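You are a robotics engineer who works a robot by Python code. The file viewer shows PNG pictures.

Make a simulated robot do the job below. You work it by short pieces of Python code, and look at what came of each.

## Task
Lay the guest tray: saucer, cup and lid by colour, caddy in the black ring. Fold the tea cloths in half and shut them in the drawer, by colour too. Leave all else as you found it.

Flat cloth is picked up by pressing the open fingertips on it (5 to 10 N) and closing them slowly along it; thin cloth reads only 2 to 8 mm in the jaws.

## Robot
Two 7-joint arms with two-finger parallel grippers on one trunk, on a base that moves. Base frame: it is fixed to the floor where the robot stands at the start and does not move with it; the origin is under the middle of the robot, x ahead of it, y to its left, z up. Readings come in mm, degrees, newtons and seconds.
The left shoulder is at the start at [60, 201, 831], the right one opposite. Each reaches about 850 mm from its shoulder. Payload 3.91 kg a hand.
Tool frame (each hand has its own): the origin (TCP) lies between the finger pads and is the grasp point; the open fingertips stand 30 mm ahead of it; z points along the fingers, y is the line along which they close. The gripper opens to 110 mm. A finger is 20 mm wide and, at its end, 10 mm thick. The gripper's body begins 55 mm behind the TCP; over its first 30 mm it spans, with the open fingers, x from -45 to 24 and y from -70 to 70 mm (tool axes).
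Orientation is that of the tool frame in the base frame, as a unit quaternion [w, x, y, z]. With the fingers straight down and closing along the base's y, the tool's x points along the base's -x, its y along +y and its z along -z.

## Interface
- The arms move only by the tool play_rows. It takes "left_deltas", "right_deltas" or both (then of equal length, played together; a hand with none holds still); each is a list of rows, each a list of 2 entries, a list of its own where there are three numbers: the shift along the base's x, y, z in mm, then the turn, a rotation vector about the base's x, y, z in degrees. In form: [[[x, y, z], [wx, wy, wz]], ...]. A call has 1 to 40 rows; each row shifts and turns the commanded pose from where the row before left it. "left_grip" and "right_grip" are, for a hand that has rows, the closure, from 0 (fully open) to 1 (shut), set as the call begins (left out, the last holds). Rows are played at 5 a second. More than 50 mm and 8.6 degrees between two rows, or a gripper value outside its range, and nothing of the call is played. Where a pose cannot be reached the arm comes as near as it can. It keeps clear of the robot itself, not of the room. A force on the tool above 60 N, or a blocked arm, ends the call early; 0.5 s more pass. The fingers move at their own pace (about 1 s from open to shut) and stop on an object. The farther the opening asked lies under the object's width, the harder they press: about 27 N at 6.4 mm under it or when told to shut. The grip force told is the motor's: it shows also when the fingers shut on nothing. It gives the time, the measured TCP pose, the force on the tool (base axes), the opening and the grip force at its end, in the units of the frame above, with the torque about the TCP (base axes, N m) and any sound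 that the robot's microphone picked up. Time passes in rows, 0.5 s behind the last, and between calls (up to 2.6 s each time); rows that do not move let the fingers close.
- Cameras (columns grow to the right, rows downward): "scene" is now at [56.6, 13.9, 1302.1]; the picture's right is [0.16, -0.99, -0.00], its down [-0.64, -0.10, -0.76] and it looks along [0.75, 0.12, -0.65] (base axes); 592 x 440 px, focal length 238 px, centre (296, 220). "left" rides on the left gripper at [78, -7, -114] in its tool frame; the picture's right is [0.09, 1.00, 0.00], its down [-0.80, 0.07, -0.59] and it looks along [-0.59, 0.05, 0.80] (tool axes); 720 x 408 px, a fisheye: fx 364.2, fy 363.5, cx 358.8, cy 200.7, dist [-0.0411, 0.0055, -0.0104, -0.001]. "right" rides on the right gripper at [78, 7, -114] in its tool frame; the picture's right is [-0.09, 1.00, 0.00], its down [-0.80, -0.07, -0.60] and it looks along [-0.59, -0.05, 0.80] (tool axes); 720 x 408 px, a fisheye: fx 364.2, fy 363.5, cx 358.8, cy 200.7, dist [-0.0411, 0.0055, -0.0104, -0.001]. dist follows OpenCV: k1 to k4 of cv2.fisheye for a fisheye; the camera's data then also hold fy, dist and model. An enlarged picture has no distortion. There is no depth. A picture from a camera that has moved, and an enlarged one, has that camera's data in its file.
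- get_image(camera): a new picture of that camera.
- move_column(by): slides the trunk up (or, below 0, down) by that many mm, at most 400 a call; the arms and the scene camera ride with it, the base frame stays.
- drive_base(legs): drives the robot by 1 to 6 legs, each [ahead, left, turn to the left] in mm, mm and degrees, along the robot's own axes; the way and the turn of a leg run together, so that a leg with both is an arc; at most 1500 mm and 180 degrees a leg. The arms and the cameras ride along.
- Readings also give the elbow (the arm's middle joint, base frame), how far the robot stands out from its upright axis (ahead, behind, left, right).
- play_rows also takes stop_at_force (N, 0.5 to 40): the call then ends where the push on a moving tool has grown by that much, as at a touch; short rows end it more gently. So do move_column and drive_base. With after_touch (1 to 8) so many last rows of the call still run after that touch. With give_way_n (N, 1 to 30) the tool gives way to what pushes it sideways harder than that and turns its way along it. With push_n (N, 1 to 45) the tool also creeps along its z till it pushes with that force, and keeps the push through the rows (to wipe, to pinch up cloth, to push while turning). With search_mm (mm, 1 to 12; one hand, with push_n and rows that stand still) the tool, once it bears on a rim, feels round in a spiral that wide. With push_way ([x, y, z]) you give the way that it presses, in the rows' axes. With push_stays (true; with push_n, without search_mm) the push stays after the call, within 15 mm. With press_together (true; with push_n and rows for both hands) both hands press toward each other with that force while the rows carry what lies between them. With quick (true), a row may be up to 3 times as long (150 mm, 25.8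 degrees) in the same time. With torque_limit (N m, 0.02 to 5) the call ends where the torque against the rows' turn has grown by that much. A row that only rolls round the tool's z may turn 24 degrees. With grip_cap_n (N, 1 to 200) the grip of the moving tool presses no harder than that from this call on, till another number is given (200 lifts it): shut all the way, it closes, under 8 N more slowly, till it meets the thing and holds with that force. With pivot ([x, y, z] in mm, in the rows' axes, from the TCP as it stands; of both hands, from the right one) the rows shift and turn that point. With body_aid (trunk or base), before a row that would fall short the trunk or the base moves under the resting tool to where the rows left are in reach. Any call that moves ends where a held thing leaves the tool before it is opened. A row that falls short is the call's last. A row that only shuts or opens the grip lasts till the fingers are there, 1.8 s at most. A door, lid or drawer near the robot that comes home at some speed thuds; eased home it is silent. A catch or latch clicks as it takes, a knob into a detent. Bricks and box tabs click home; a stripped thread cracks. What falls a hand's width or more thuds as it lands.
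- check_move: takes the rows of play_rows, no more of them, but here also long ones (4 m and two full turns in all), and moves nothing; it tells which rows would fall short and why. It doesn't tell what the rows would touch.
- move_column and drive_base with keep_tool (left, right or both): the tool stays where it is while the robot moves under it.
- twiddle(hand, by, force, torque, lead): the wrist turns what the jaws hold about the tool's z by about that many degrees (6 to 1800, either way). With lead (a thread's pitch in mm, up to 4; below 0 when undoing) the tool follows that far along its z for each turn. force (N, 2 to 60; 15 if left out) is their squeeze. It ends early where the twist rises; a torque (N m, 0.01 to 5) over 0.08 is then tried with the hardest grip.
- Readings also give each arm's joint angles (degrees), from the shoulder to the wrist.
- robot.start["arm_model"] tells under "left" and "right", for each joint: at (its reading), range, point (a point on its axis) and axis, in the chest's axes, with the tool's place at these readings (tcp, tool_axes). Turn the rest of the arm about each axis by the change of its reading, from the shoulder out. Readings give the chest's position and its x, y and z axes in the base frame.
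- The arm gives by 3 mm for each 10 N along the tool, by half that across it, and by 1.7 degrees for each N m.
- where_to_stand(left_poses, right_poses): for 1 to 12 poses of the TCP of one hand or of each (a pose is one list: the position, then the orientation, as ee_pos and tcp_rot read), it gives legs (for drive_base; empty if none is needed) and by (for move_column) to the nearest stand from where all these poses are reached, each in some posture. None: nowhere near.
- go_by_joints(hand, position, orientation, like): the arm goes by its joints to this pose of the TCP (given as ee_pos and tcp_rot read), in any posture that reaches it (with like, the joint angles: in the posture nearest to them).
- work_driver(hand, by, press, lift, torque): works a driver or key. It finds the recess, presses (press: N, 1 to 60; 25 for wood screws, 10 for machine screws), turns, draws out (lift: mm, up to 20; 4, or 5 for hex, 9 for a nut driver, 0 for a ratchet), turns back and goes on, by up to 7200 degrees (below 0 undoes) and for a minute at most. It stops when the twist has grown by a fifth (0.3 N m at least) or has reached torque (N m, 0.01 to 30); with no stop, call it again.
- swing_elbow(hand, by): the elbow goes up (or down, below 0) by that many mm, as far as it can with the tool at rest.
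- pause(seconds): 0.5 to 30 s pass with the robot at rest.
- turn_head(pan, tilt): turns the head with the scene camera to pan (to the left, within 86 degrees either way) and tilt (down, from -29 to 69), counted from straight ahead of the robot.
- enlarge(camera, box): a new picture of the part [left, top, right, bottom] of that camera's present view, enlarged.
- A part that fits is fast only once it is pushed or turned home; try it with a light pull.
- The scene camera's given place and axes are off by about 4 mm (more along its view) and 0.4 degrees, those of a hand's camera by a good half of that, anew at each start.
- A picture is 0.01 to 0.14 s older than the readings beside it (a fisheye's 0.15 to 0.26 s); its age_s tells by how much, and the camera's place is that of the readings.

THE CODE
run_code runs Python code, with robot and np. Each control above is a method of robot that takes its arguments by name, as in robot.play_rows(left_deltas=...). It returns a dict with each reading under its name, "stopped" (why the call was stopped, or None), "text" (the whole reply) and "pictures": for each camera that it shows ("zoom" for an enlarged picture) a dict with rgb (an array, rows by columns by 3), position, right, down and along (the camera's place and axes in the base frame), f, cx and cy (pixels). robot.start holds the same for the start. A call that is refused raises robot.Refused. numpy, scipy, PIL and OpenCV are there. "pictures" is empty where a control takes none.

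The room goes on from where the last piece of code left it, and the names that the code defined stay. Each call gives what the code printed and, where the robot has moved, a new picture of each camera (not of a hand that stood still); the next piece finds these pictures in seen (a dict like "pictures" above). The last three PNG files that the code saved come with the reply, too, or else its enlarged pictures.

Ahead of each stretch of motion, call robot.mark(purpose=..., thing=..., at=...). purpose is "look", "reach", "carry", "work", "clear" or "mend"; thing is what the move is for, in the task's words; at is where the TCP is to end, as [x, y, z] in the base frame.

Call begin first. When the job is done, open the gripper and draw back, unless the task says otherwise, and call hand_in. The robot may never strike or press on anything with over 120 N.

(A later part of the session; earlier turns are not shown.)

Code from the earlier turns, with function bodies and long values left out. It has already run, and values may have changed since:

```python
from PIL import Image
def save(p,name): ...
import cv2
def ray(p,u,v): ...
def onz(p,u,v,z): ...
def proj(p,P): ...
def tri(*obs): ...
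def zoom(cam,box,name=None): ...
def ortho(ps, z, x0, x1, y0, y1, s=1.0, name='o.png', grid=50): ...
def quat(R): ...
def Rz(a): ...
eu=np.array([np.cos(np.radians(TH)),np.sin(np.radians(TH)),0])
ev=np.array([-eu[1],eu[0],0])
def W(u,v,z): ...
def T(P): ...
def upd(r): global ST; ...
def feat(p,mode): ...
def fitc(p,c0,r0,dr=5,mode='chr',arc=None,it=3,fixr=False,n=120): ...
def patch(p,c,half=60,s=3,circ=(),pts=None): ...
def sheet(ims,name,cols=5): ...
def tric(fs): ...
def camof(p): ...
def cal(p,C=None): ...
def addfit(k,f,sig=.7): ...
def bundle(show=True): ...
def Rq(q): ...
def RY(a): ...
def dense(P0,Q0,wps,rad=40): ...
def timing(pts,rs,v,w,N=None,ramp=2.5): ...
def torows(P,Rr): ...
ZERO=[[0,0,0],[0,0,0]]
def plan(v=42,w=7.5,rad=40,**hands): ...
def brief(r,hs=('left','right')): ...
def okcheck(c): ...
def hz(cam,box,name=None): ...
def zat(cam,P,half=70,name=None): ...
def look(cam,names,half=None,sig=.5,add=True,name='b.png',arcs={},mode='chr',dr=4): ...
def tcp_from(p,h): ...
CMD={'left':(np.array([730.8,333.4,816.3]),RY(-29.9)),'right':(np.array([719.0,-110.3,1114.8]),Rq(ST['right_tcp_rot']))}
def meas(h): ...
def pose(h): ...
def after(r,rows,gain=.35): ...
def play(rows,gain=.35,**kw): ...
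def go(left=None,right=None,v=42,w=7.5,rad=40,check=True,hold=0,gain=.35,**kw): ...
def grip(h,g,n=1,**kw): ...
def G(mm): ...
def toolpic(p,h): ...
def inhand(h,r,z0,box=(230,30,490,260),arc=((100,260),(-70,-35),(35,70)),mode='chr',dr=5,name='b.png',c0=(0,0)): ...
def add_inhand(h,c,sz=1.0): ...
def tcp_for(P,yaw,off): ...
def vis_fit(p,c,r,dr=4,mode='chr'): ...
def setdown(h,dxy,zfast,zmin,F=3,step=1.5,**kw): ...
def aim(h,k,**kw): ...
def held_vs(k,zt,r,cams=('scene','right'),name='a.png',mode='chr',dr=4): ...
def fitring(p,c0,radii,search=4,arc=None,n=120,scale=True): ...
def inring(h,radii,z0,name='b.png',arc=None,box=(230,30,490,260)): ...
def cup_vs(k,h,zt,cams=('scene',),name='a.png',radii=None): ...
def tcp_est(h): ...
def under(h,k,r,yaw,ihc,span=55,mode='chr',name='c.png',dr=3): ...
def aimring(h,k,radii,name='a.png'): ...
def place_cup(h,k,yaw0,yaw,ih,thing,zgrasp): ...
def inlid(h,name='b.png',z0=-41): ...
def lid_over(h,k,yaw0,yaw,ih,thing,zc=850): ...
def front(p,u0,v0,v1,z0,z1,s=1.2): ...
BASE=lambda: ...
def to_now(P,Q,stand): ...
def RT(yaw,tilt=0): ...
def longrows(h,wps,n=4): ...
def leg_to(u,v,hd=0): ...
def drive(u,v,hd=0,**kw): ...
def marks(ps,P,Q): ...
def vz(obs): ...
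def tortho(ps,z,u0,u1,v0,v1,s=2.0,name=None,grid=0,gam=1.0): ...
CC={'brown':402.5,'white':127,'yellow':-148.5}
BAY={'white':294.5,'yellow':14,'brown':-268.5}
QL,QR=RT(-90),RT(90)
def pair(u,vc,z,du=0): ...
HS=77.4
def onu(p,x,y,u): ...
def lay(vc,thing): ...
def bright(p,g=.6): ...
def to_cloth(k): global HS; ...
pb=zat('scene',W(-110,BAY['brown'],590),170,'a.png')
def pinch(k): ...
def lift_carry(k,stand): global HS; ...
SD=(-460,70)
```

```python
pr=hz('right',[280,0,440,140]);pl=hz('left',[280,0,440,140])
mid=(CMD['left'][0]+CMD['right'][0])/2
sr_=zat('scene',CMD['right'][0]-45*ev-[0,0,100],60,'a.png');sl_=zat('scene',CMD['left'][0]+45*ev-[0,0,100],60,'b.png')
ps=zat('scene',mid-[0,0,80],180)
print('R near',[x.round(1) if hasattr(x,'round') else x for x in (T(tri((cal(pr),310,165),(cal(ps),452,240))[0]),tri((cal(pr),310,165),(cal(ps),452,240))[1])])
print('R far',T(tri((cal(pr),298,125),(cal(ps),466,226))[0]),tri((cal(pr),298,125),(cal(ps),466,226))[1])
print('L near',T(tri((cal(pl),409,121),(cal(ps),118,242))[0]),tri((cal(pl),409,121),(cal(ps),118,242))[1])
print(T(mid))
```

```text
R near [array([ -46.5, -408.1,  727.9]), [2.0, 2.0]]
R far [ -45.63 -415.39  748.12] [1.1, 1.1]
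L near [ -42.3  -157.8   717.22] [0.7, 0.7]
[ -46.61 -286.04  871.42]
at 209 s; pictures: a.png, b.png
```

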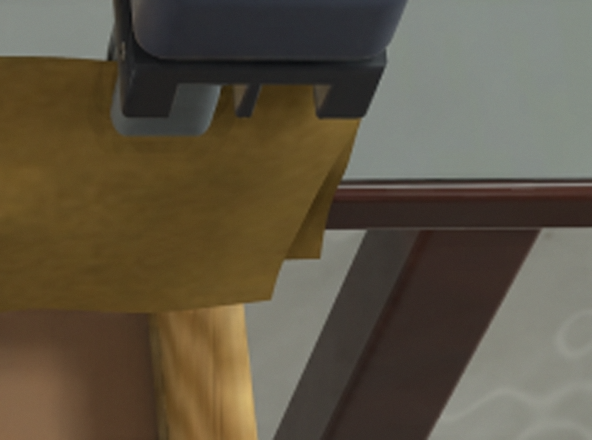

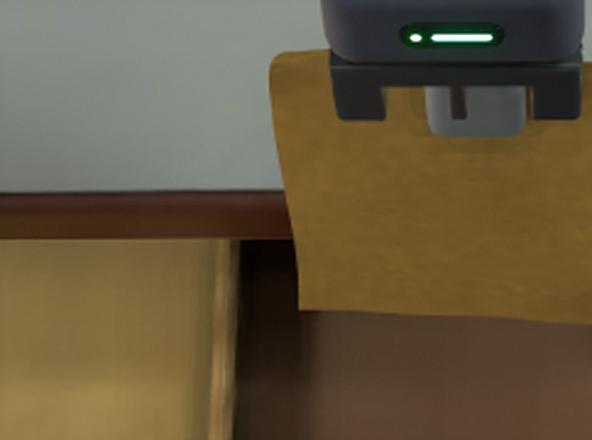

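```python
drive(*SD)
p=zat('scene',W(-60,BAY['yellow'],700),220,'a.png')
mid=(tcp_est('left')+tcp_est('right'))/2;print(T(mid))
tortho([p],609,-240,40,-160,190,2,'b.png',grid=50);
```

```text
leg [ -1.4 295.9   0.6] -> base T [-462.02   65.91    0.  ] hd 0.4200000000000017
left [334.6 206.7 870.4] T [-48.9  95.3 870.4] rpy [ -0.3  -0.4 -72.6] F [0.6, -2.1, 0.1] tq [-0.05, 0.03, -0.01] open 2.2 gf 27.7 j [-7.7, 49.2, 23.5, 105.8, -49.6, 49.3, -24.7]
right [381.4  57.3 869.4] T [-48.  -61.3 869.4] rpy [  0.3   0.2 106.8] F [-0.7, 2.4, -0.6] tq [0.07, -0.02, -0.02] open 2.3 gf 27.4 j [-11.6, 38.8, 0.5, 112.7, -33.8, 38.1, -49.0]
   stopped: None | t: 211.6 | chest z 1060.5
[-48.2   17.25 869.5 ]
at 212 s; pictures: scene, right, left, a.png, b.png
```

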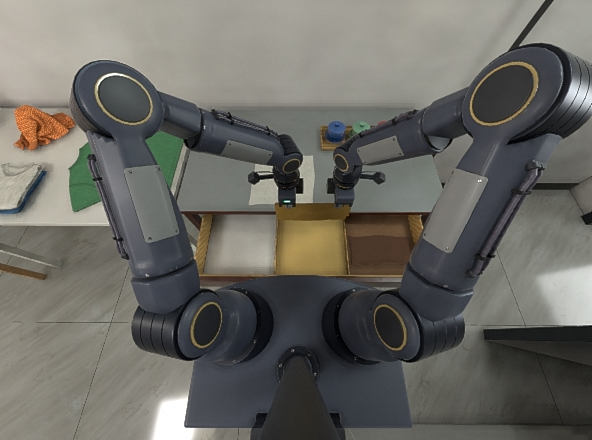

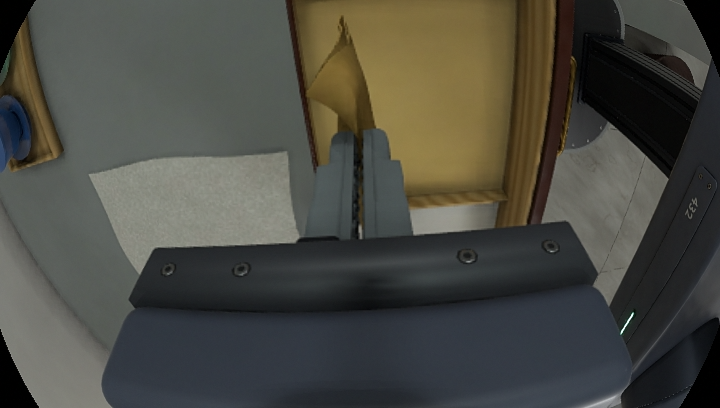

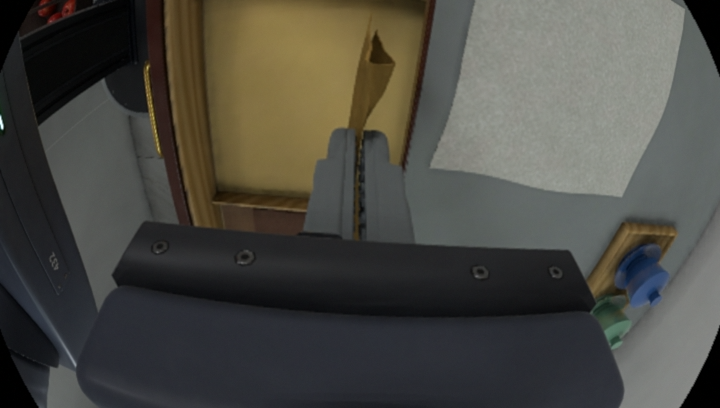

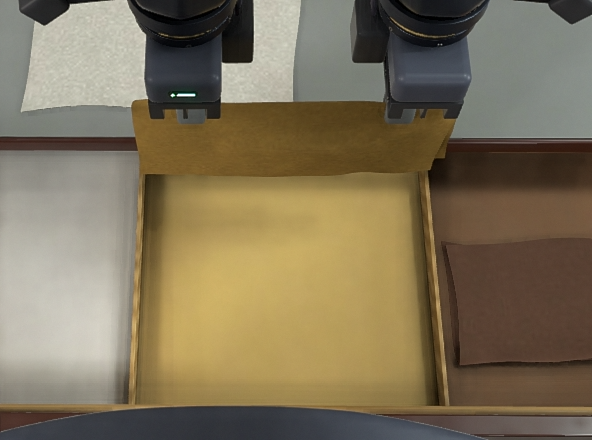

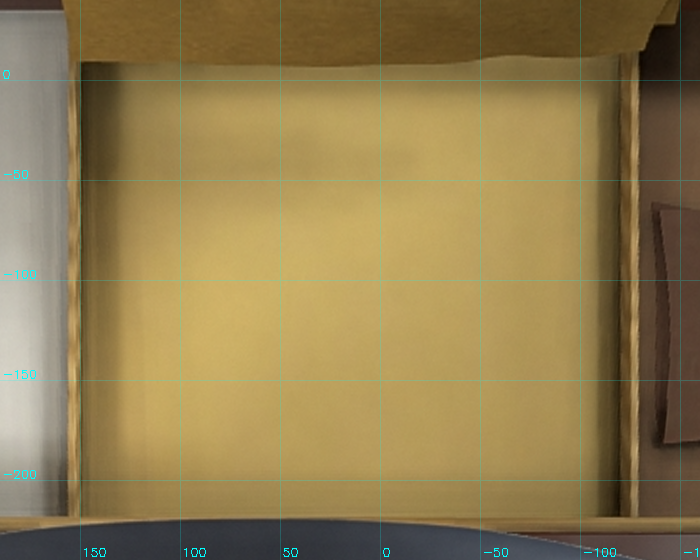

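```python
def release(vc,thing,n=3):
    robot.mark(purpose='clear',thing=thing,at=[float(x) for x in W(-176,vc-HS,760)])
    d=[float(x) for x in -4.5*eu+[0,0,.5]]
    rows={h+'_deltas':[ZERO]+[[d,[0,0,0]]]*n for h in('left','right')}
    c=robot.check_move(**rows);assert okcheck(c),c['text']
    r=play(rows,left_grip=G(40),right_grip=G(40))
    sheet([bright(hz('left',[260,10,620,250]),.8),bright(hz('right',[100,10,460,250]),.8)],'b.png')
HS=76.3
r=lay(14.3,'yellow tea cloth');assert not r['stopped']
sheet([bright(hz('left',[260,10,620,250]),.8),bright(hz('right',[100,10,460,250]),.8)],'a.png')
```

```text
left [228.7 167.4 627.9] T [-161.7   88.8  627.9] rpy [ -0.   -0.2 -73.2] F [-0.2, 0.6, 0.4] tq [0.02, 0.0, 0.0] open 2.2 gf 27.3 j [-21.2, 85.3, -0.4, 109.9, -112.9, 19.7, 46.1]
right [273.2  24.3 628.5] T [-161.1  -61.1  628.5] rpy [  0.   0. 107.] F [0.0, -0.3, 1.0] tq [0.0, 0.01, 0.03] open 2.3 gf 27.3 j [-30.3, 88.0, -27.8, 117.8, -32.7, -18.8, -32.2]
   stopped: None | t: 217.5 / left joints allow a turn about the tool's z of: [0.0, -170.0] / right joints allow a turn about the tool's z of: [360.0, -10.0] | chest z 1060.4
at 217 s; pictures: scene, right, left, a.png
```

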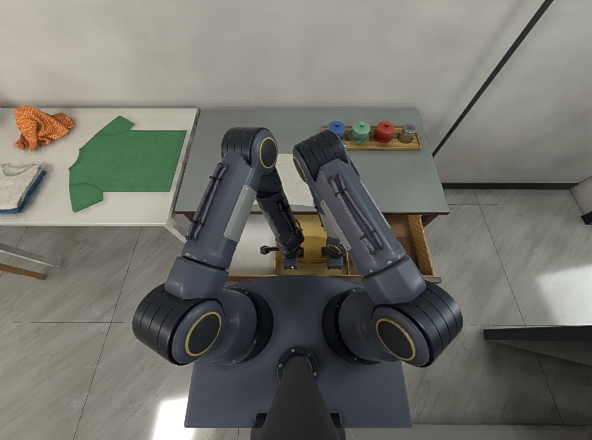

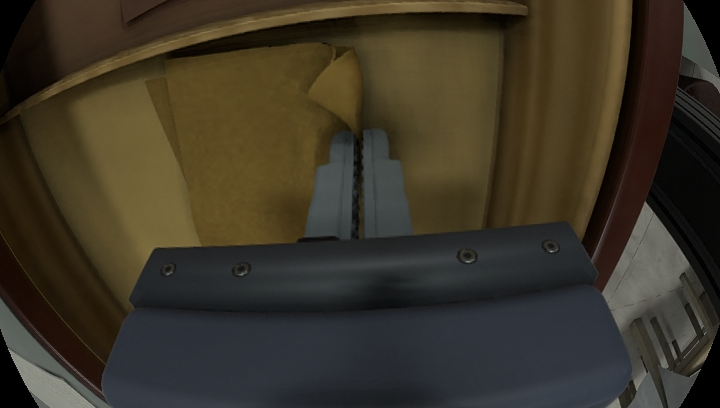

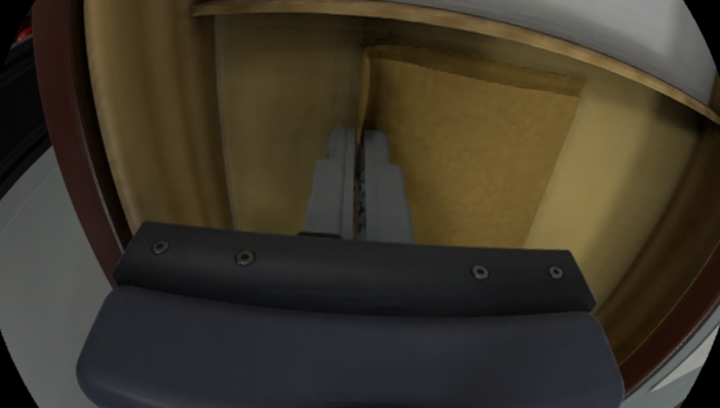

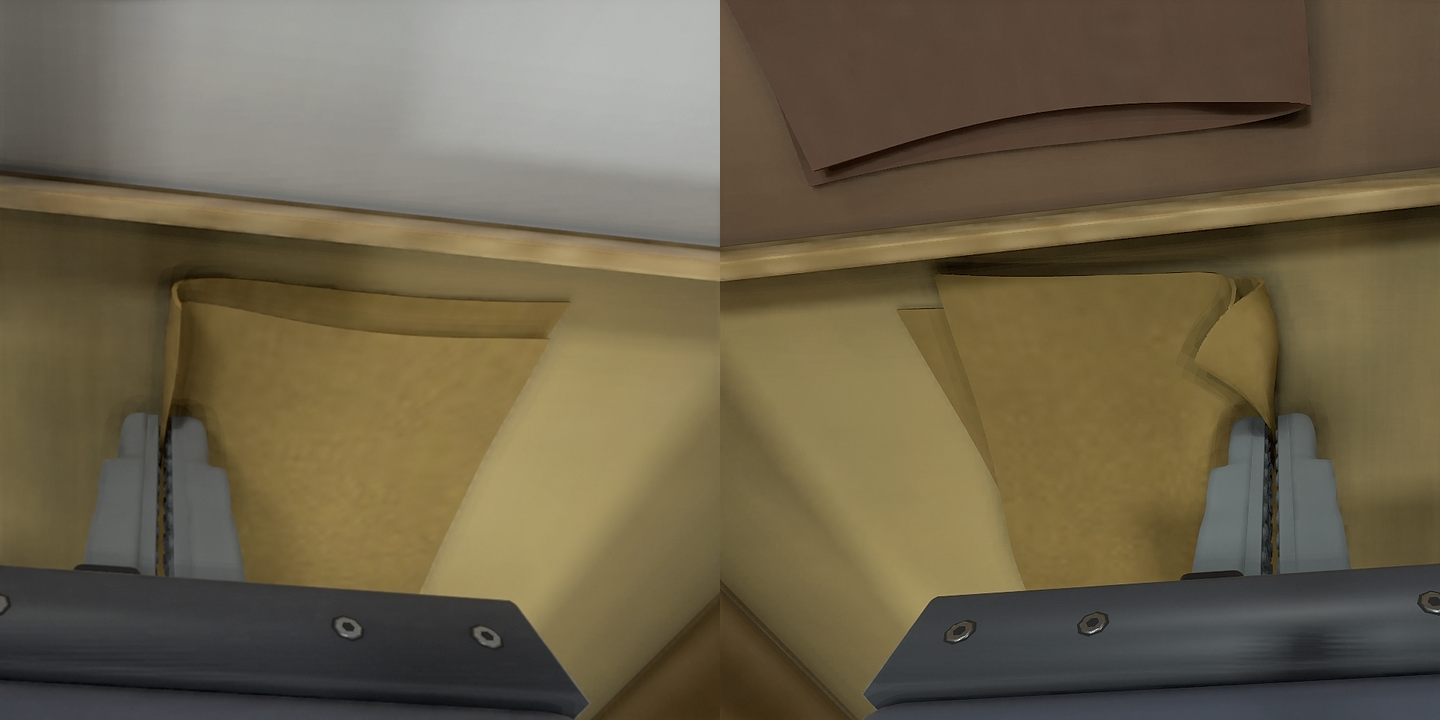

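```python
release(14.3,'yellow tea cloth')
```

```text
left [215.1 163.6 630.9] T [-175.8   89.2  630.9] rpy [ -0.1  -0.2 -73.2] F [0.4, 0.7, 0.5] tq [0.0, 0.0, 0.0] open 40.1 gf 0.1 j [-19.8, 85.7, 1.8, 112.1, -116.5, 22.9, 49.3]
right [259.9  20.9 630.5] T [-174.9  -60.4  630.5] rpy [  0.   0. 107.] F [-0.3, -1.3, 0.4] tq [-0.01, 0.0, -0.01] open 40.5 gf 0.0 j [-32.2, 89.2, -28.1, 120.1, -30.8, -21.5, -32.3]
   stopped: None | t: 219.5 / left joints allow a turn about the tool's z of: [0.0, -170.0] / right joints allow a turn about the tool's z of: [360.0, -10.0] | chest z 1060.4
at 220 s; pictures: scene, right, left, b.png
```

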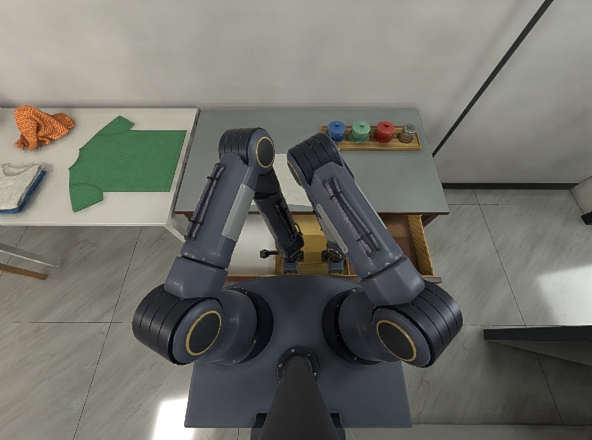

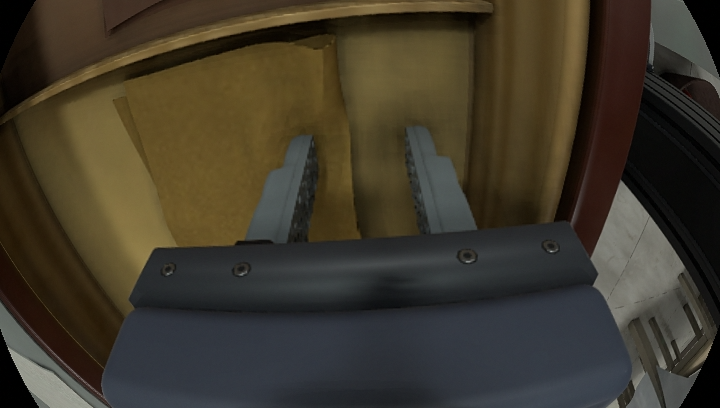

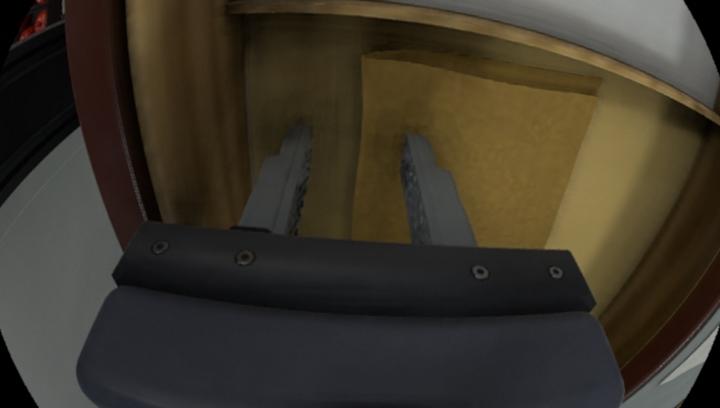

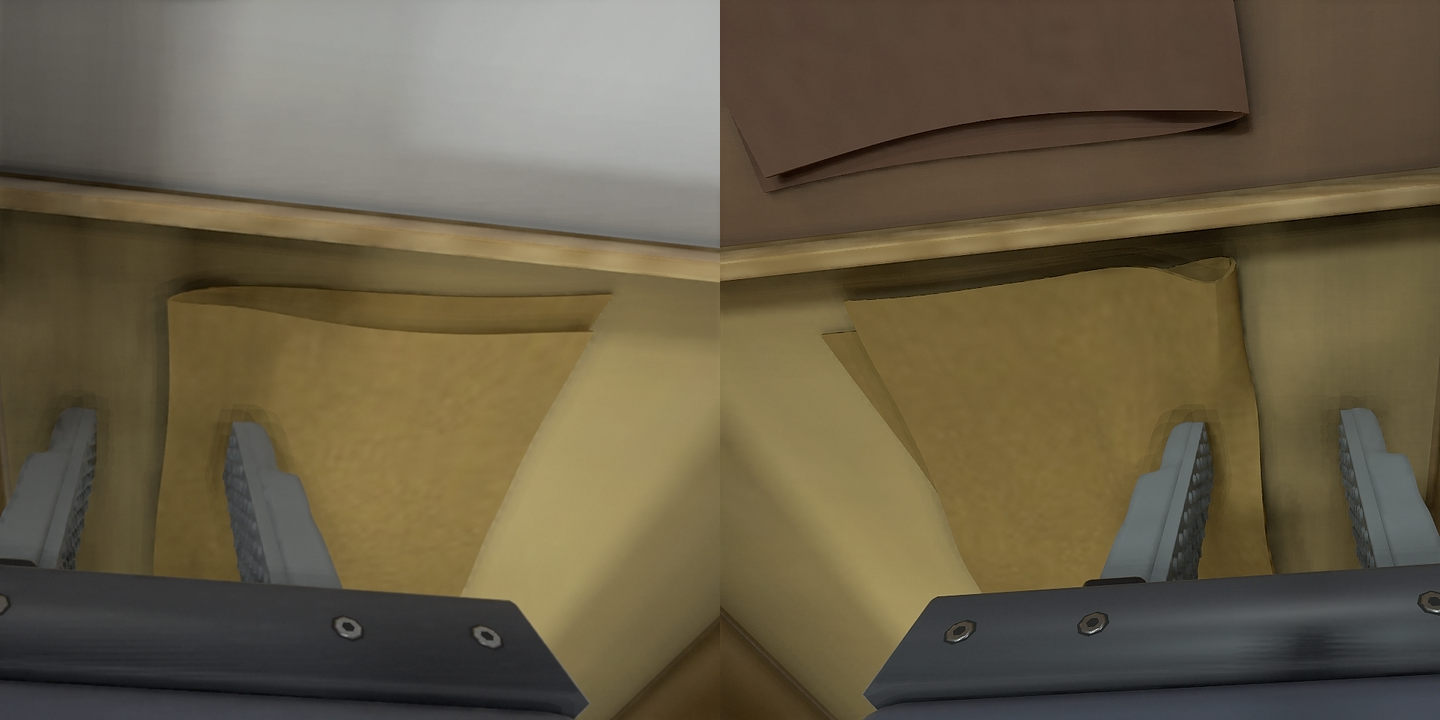

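```python
pl=cal(hz('left',[260,10,620,250]));pr=cal(hz('right',[100,10,460,250]))
a,b=T(onz(pl,593,332,591)),T(onz(pl,612,295,588));print('left top',a,'bottom',b,np.linalg.norm((a-b)[:2]))
a,b=T(onz(pr,127,300,591)),T(onz(pr,102,334,588));print('right top',a,'bottom',b,np.linalg.norm((a-b)[:2]))
print('fold left',T(onz(pl,168,298,591)),'fold right',T(onz(pr,514,260,591)),T(onz(pr,514,260,603)),T(onz(pr,543,450,591)))
Image.fromarray(bright(hz('right',[285,20,365,100]),.7)).save('a.png')
```

```text
left top [-56.65 134.37 591.  ] bottom [-54.79 143.84 588.  ] 9.65003675639185
right top [ -59.45 -111.3   591.  ] bottom [ -44.13 -102.28  588.  ] 17.77987634505475
fold left [-178.32  132.52  591.  ] fold right [-169.3  -111.54  591.  ] [-170.31 -113.63  603.  ] [-171.23  -53.09  591.  ]
at 220 s; pictures: a.png
```

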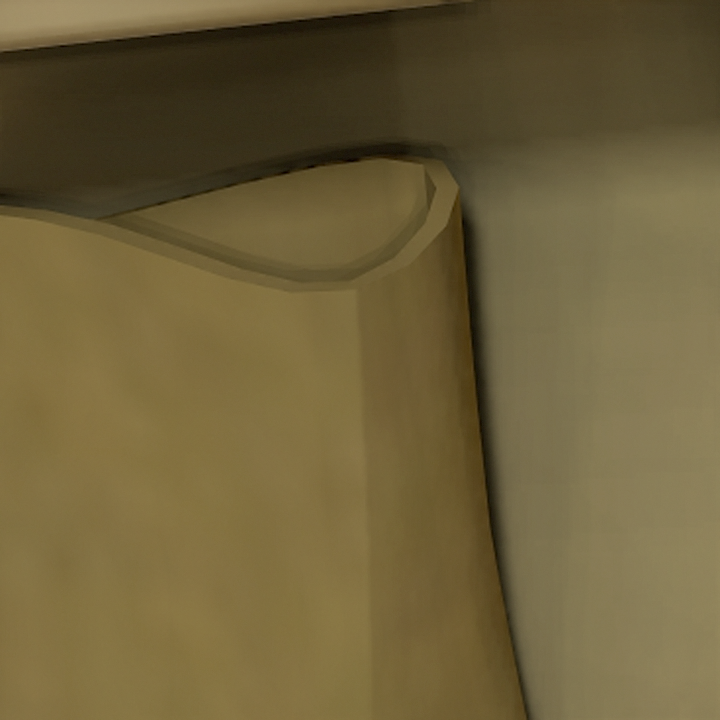

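```python
r=to_cloth('white')
pb=zat('scene',W(-110,BAY['yellow'],590),170,'a.png');tortho([pb],592,-240,0,-150,170,2.5,'b.png',grid=50,gam=.9);
```

```text
left [500.9 374.  781.5] T [159.2 206.3 781.5] rpy [ -0.    0.3 -72.6] F [-0.6, -0.3, 0.4] tq [0.0, 0.01, 0.0] open 40.1 gf 0.1 j [6.1, 72.9, 21.1, 58.6, -48.1, 60.4, -60.8]
right [542.7 222.3 780.5] T [154.6  49.  780.5] rpy [  0.   0. 107.] F [0.2, 0.3, 0.1] tq [0.01, 0.01, -0.01] open 40.5 gf 0.1 j [-12.5, 78.4, 5.1, 51.3, -28.9, 58.7, -58.9]
   stopped: None | t: 223.8 / left joints allow a turn about the tool's z of: [110.0, -270.0] / right joints allow a turn about the tool's z of: [260.0, -120.0] | chest z 1060.4
at 224 s; pictures: scene, right, left, a.png, b.png
```

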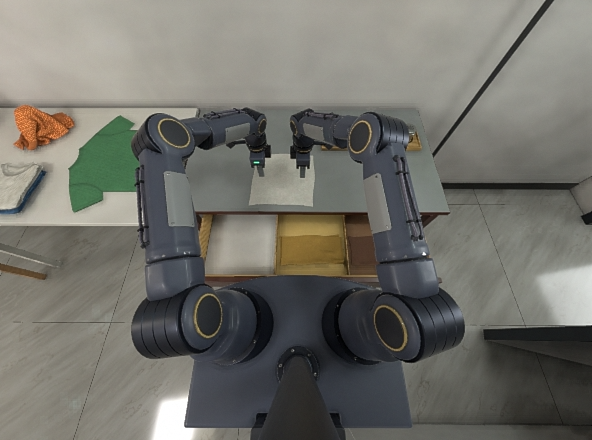

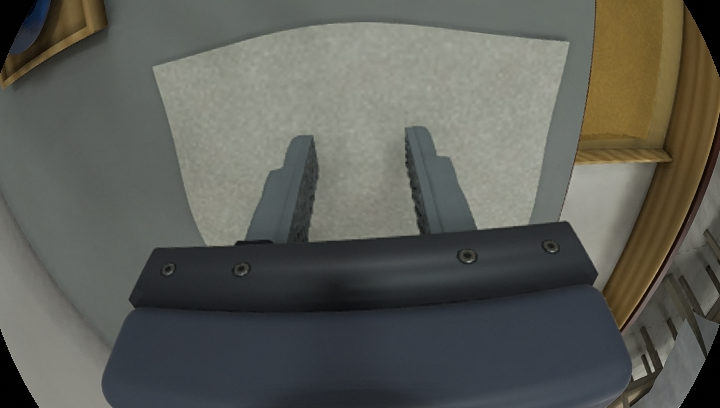

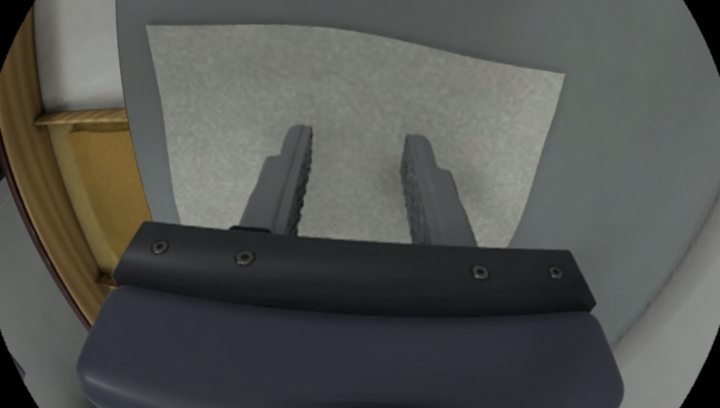

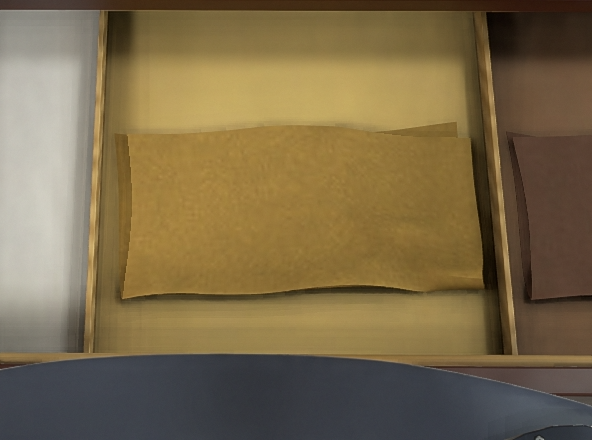

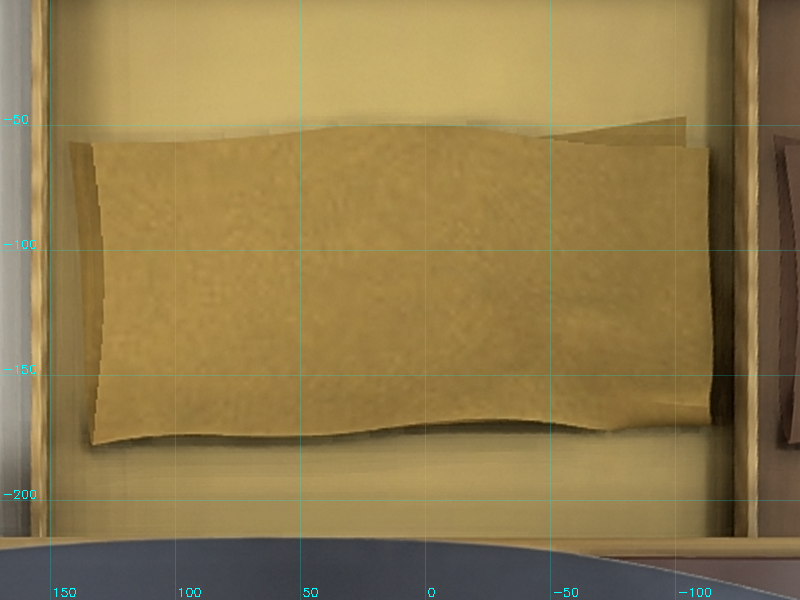

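```python
rel={}
for h,pts in(('right',[(152,67),(569,42)]),('left',[(146,25),(565,73)])):
    p=dict(seen[h]);p['cam']=h;c=[T(onz(cal(p),u,v,700)) for u,v in pts];t=T(tcp_from(p,h)[0]);print(h,c,'mid u',(c[0][0]+c[1][0])/2,'tcp',t,'cmd',T(CMD[h][0]))
def pinch(k,uc=154.5,du=1.0,w=54):
    L2,R2=pair(uc,CC[k],736,du)
    r=go(left=[L2],right=[R2],v=16,left_grip=G(w),right_grip=G(w),hold=1)
    assert not r['stopped']
    robot.mark(purpose='work',thing=k+' tea cloth',at=[float(x) for x in W(153,CC[k]-HS,733)])
    r=play({'left_deltas':[ZERO]*5,'right_deltas':[ZERO]*5},push_n=7)
    assert not r['stopped'] and min(r['left_force'][2],r['right_force'][2])>3.5
    r=play({'left_deltas':[ZERO]*8,'right_deltas':[ZERO]*8},gain=1,push_n=7,left_grip=1,right_grip=1,grip_cap_n=22)
    for h in('left','right'): CMD[h]=(CMD[h][0]-[0,0,2],CMD[h][1])
    zat('scene',W(155,CC[k],720),200,'a.png')
pinch('white',153.6,.9)
```

```text
right [array([278.09,   1.26, 700.  ]), array([ 24.11,   8.36, 700.  ])] mid u 151.09890596858128 tcp [153.63  49.04 781.14] cmd [153.57  49.02 781.48]
left [array([ 27.05, 260.31, 700.  ]), array([280.5 , 253.49, 700.  ])] mid u 153.77567068881163 tcp [158.52 207.14 780.96] cmd [157.78 205.47 781.83]
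left [498.2 372.9 736.5] T [156.3 206.1 736.5] rpy [  0.    0.2 -72.9] F [0.5, 0.2, -0.1] tq [-0.03, 0.01, 0.01] open 54.0 gf 0.1 j [6.9, 77.6, 19.4, 57.2, -49.2, 56.4, -60.8]
right [541.3 219.9 736.5] T [152.6  47.2 736.5] rpy [  0.1  -0.1 107.4] F [0.1, -0.7, 0.6] tq [-0.02, 0.01, -0.02] open 54.1 gf 0.1 j [-11.3, 83.6, 4.5, 48.7, -29.5, 55.7, -59.6]
   stopped: None | t: 225.6 / left joints allow a turn about the tool's z of: [110.0, -270.0] / right joints allow a turn about the tool's z of: [260.0, -120.0] | chest z 1060.4
left [497.7 371.7 732.8] T [155.5 205.1 732.8] rpy [  0.    0.  -72.8] F [-2.5, -0.9, 8.6] tq [-0.01, 0.06, 0.04] open 54.0 gf 0.1 j [6.9, 78.2, 19.4, 56.5, -49.1, 56.4, -61.1]
right [540.4 221.5 734.3] T [152.2  49.  734.3] rpy [ -0.   -0.2 107.4] F [-2.2, -0.6, 9.4] tq [-0.01, 0.01, 0.02] open 54.1 gf 0.0 j [-11.2, 84.3, 4.6, 48.0, -29.5, 55.7, -59.8]
   stopped: None | t: 226.8 / left joints allow a turn about the tool's z of: [110.0, -270.0] / right joints allow a turn about the tool's z of: [260.0, -120.0] | chest z 1059.7
left [498.8 371.6 733.5] T [156.5 204.7 733.5] rpy [  0.2  -0.1 -72.8] F [-0.9, -0.5, 8.3] tq [0.0, 0.06, -0.01] open 2.0 gf 27.3 j [7.0, 78.1, 19.4, 56.7, -49.0, 56.0, -61.1]
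right [541.6 221.9 733.8] T [153.5  49.  733.8] rpy [ -0.3   0.  107. ] F [1.3, -1.2, 7.0] tq [-0.05, -0.02, 0.02] open 2.3 gf 21.2 j [-11.4, 84.2, 4.3, 48.2, -29.5, 55.4, -59.1]
   stopped: None | t: 230.4 / left joints allow a turn about the tool's z of: [110.0, -270.0] / right joints allow a turn about the tool's z of: [260.0, -120.0] | chest z 1060.0
at 230 s; pictures: scene, right, left, a.png
```

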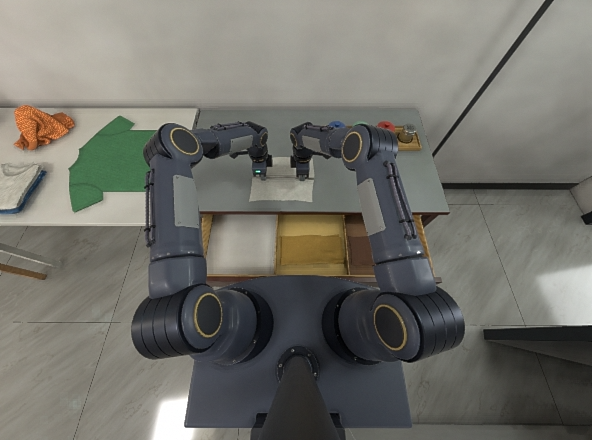

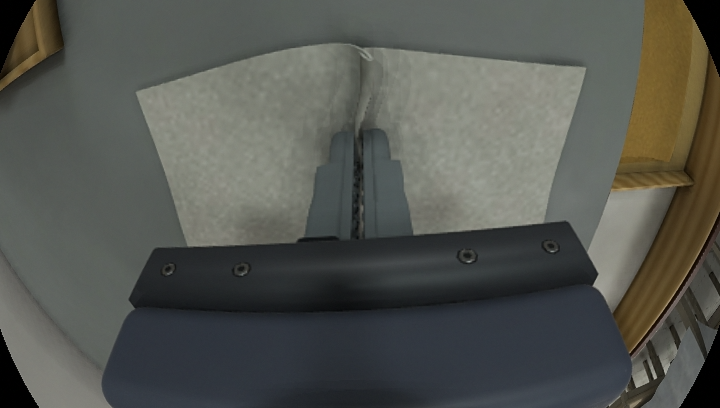

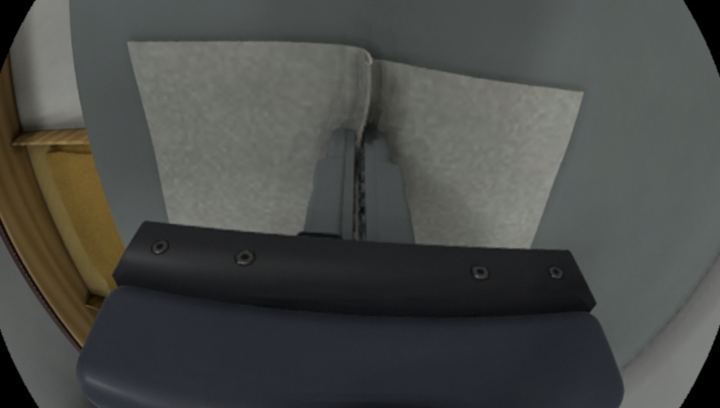

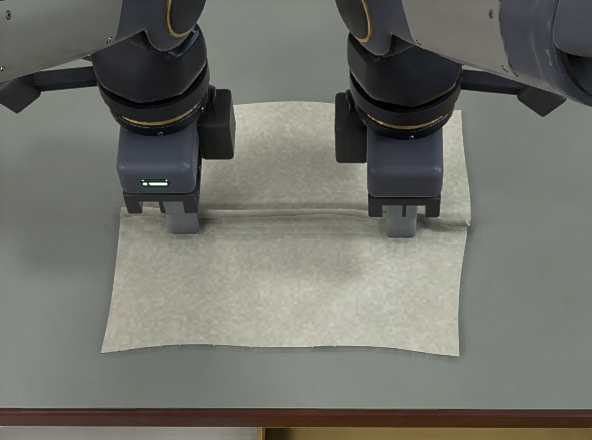

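```python
SE=(-474,385)
lift_carry('white',SE)
drive(*SE)
p=zat('scene',W(-60,BAY['white'],700),220,'a.png')
mid=(tcp_est('left')+tcp_est('right'))/2;print(T(mid))
tortho([p],586,-240,40,130,460,2,'c.png',grid=50);
```

```text
HS 77.4
left [363.9 175.  870.4] T [-30.2  56.3 870.4] rpy [ -0.4   0.1 -72.8] F [1.3, 0.0, 0.0] tq [-0.03, -0.02, -0.01] open 2.0 gf 26.9 j [-13.4, 53.7, 21.8, 98.0, -46.5, 52.1, -25.6]
right [407.7  23.1 870.4] T [ -32.9 -101.7  870.4] rpy [  0.5  -0.2 107.4] F [-0.2, 0.5, 0.6] tq [0.05, 0.0, 0.0] open 2.3 gf 21.7 j [-4.6, 37.2, 1.2, 110.9, -33.4, 39.3, -57.0]
   stopped: None | t: 235.0 / left joints allow a turn about the tool's z of: [160.0, -280.0] / right joints allow a turn about the tool's z of: [310.0, -140.0] | chest z 1059.4
leg [-11.2 319.3  -0.3] -> base T [-474.8   376.04    0.  ] hd 0.9200000000000017
left [258.4 469.7 870.2] T [-44.5 369.  870.2] rpy [ -0.4   0.1 -72.3] F [0.1, -0.6, 0.0] tq [0.01, -0.01, 0.0] open 2.0 gf 27.1 j [-13.4, 53.7, 21.8, 98.0, -46.5, 52.1, -25.5]
right [304.5 317.7 869.9] T [-45.  210.2 869.9] rpy [  0.6  -0.3 107.8] F [-0.6, 0.4, -0.9] tq [0.02, -0.01, -0.02] open 2.3 gf 22.1 j [-4.6, 37.2, 1.2, 110.9, -33.4, 39.3, -57.0]
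   stopped: None | t: 238.3 | chest z 1059.7
[-45.27 289.18 869.9 ]
at 239 s; pictures: scene, right, left, b.png, a.png, c.png
```

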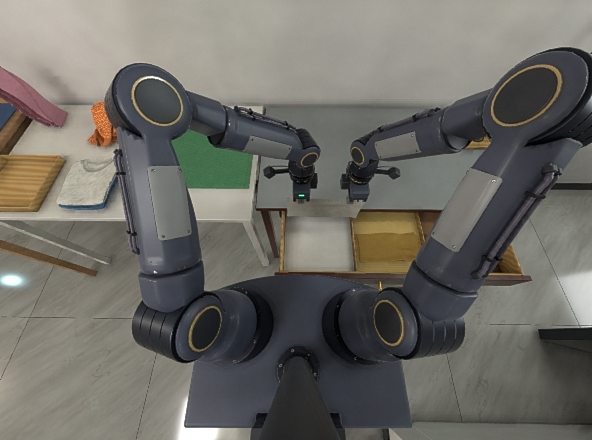

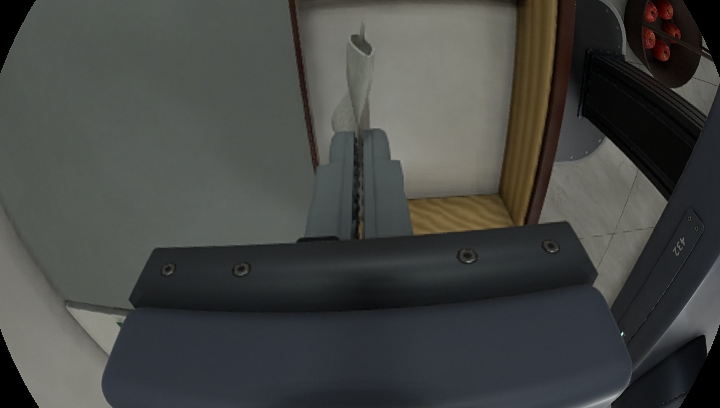

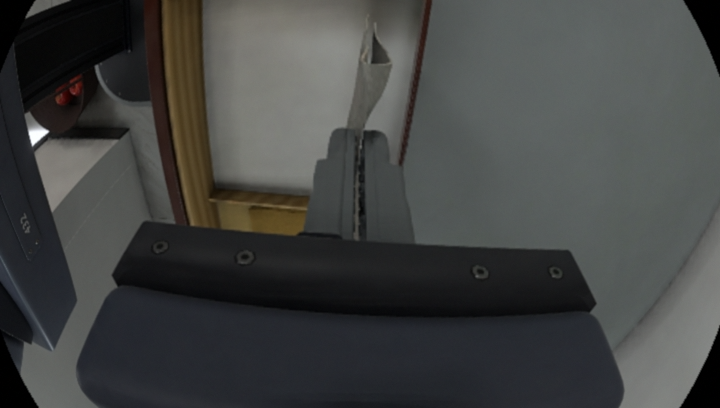

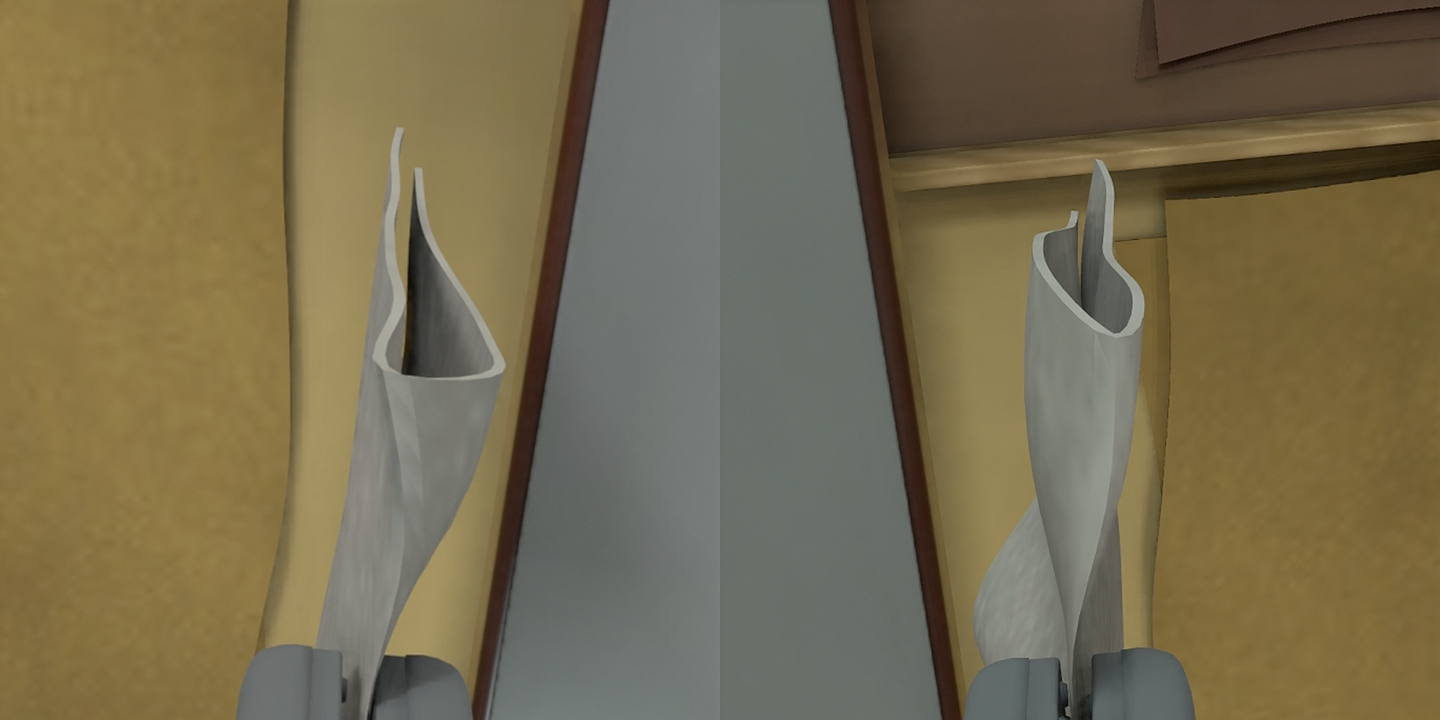

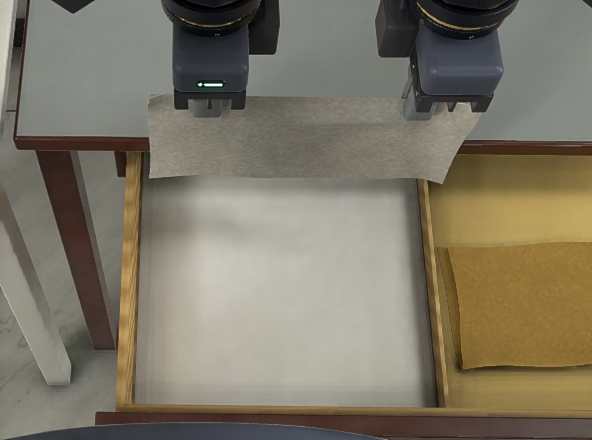

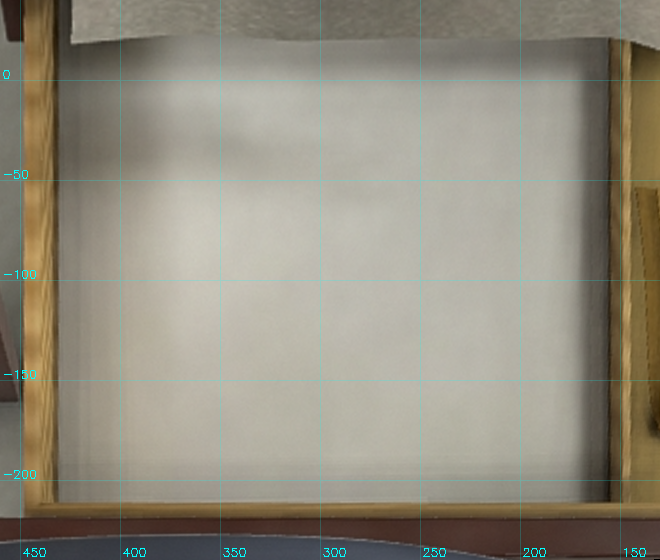

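```python
cs=[onu(p,x,y,-45) for x,y in((149,95),(481,111),(150,179),(443,184))];print([c.round(1) for c in cs])
dv=np.mean([c[1] for c in cs])-T(mid)[1];vw=293.5-dv;print(dv,vw)
r=lay(vw,'white tea cloth');assert not r['stopped']
release(vw,'white tea cloth')
```

```text
[array([-45. , 412.5, 850.2]), array([-45. , 160.4, 831.4]), array([-45. , 416.8, 709.7]), array([-45. , 161.2, 705.8])]
-1.4592006468482168 294.9592006468482
left [145.3 437.4 629.2] T [-162.1  371.4  629.2] rpy [ -0.    0.3 -72.9] F [-0.6, 0.8, 0.2] tq [0.01, -0.01, -0.01] open 2.0 gf 26.7 j [-27.3, 86.1, -1.8, 104.7, -95.0, 16.3, 32.9]
right [189.6 290.  627. ] T [-163.   217.5  627. ] rpy [ -0.2  -0.3 107. ] F [-0.2, -0.1, -0.1] tq [-0.02, -0.05, 0.01] open 2.3 gf 21.6 j [-23.5, 85.8, -29.3, 117.5, -33.7, -18.9, -38.2]
   stopped: None | t: 244.3 / left joints allow a turn about the tool's z of: [40.0, -170.0] / right joints allow a turn about the tool's z of: [360.0, -10.0] | chest z 1059.5
left [132.8 434.4 629.9] T [-174.9  372.2  629.9] rpy [ -0.1  -0.1 -72.9] F [0.7, -0.5, 0.2] tq [0.0, 0.0, -0.03] open 40.3 gf 0.1 j [-27.0, 86.2, -0.7, 107.0, -102.1, 17.5, 40.3]
right [177.8 284.8 630.7] T [-175.8  216.   630.7] rpy [ -0.2  -0.3 107. ] F [-0.7, 0.1, -0.9] tq [-0.02, 0.0, 0.02] open 40.4 gf 0.0 j [-25.0, 86.6, -29.9, 119.9, -32.2, -21.5, -38.5]
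   stopped: None | t: 246.2 / left joints allow a turn about the tool's z of: [10.0, -170.0] / right joints allow a turn about the tool's z of: [360.0, 0.0] | chest z 1059.5
at 246 s; pictures: scene, right, left, b.png
```

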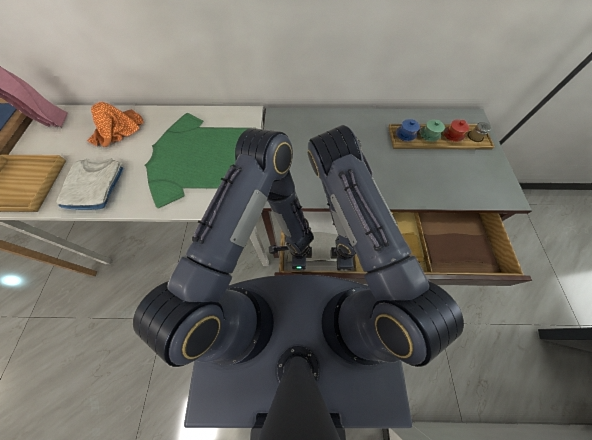

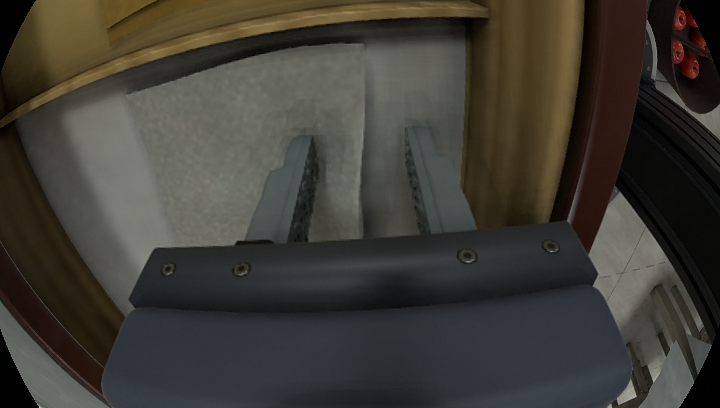

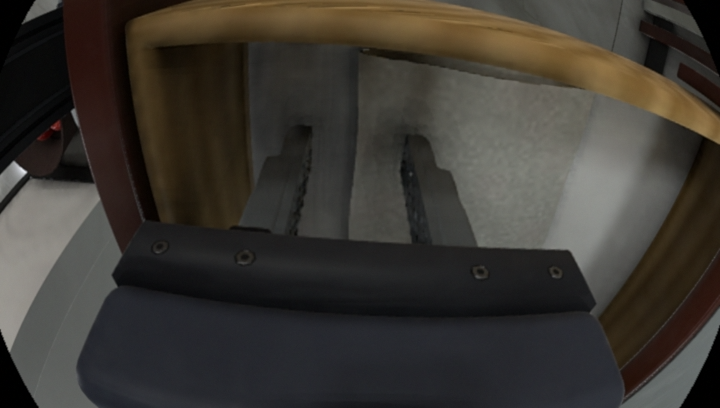

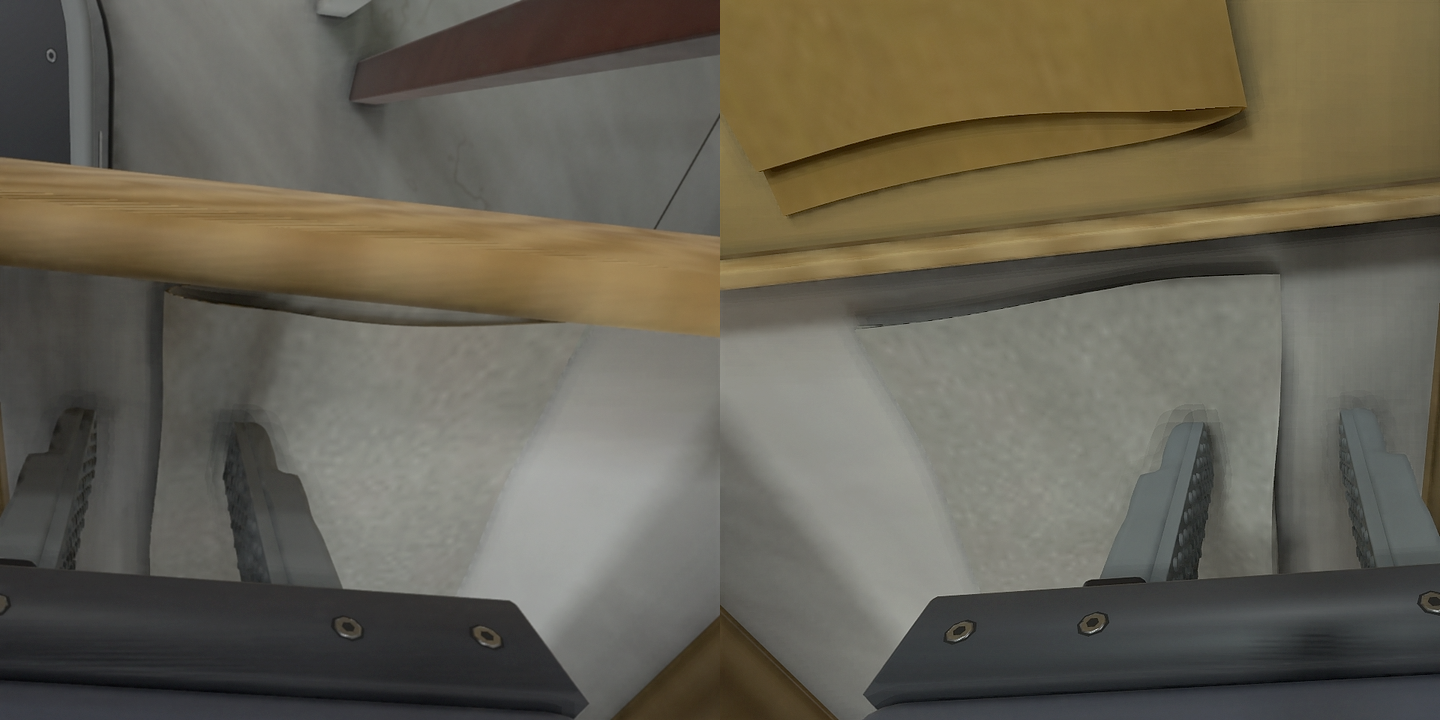

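```python
Qh=RT(90,30);zt=Qh[:,2];Pg=W(-32-259,12.5,621)-17*zt
l,r_=CMD['left'][0],CMD['right'][0]
mv=dict(left=[(np.r_[l[:2],800]+15*eu,QL,60),(W(-70,560,890),RT(-60))],right=[(np.r_[r_[:2],790]+15*eu,QR,50),(W(-180,40,800),RT(90,12),60),(Pg-125*zt,Qh,40),(Pg-48*zt,Qh)])
c=go(**mv,v=36,check='only')
if okcheck(c):
    robot.mark(purpose='reach',thing='drawer handle',at=[float(x) for x in Pg])
    go(**mv,v=36,hold=1)
    ph=cal(hz('right',[260,40,460,240]));im=np.array(ph['rgb']).copy()
    for v in np.arange(-40,70,10):
        for du in(-5.2,5.2):
            uv=proj(ph,W(-291,v,621)+du*Qh[:,1])[0];cv2.circle(im,(int(uv[0]),int(uv[1])),2,(0,255,255),-1)
    Image.fromarray(im).save('a.png');print(T(tcp_est('right')),T(Pg-48*zt))
    pb=zat('scene',W(-110,BAY['white'],590),170);tortho([pb],592,-240,0,130,450,2.5,'b.png',grid=50,gam=1.3);zoom('scene',[265,190,465,300],'c.png')
```

```text
every row is in reach
left [177.8 644.8 891.1] T [-70.1 560.1 891.1] rpy [ -0.   -0.3 -42.9] F [0.0, -0.5, 0.2] tq [0.04, 0.02, 0.04] open 40.3 gf 0.1 j [8.2, 32.5, 16.2, 115.4, -43.2, 43.9, -20.5]
right [ 94.5  49.9 677.6] T [-324.4   15.9  677.6] rpy [-29.9   0.3 107. ] F [-0.2, 0.1, -0.5] tq [0.01, -0.03, 0.03] open 40.4 gf 0.1 j [48.3, 79.6, -43.7, 133.2, -48.4, -83.7, -107.8]
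   stopped: None | t: 250.3 / left joints allow a turn about the tool's z of: [170.0, -280.0] / right joints allow a turn about the tool's z of: [360.0, -100.0] | chest z 1060.4
[-324.13   15.71  677.31] [-323.5    12.5   677.29]
at 250 s; pictures: scene, right, left, a.png, b.png, c.png
```

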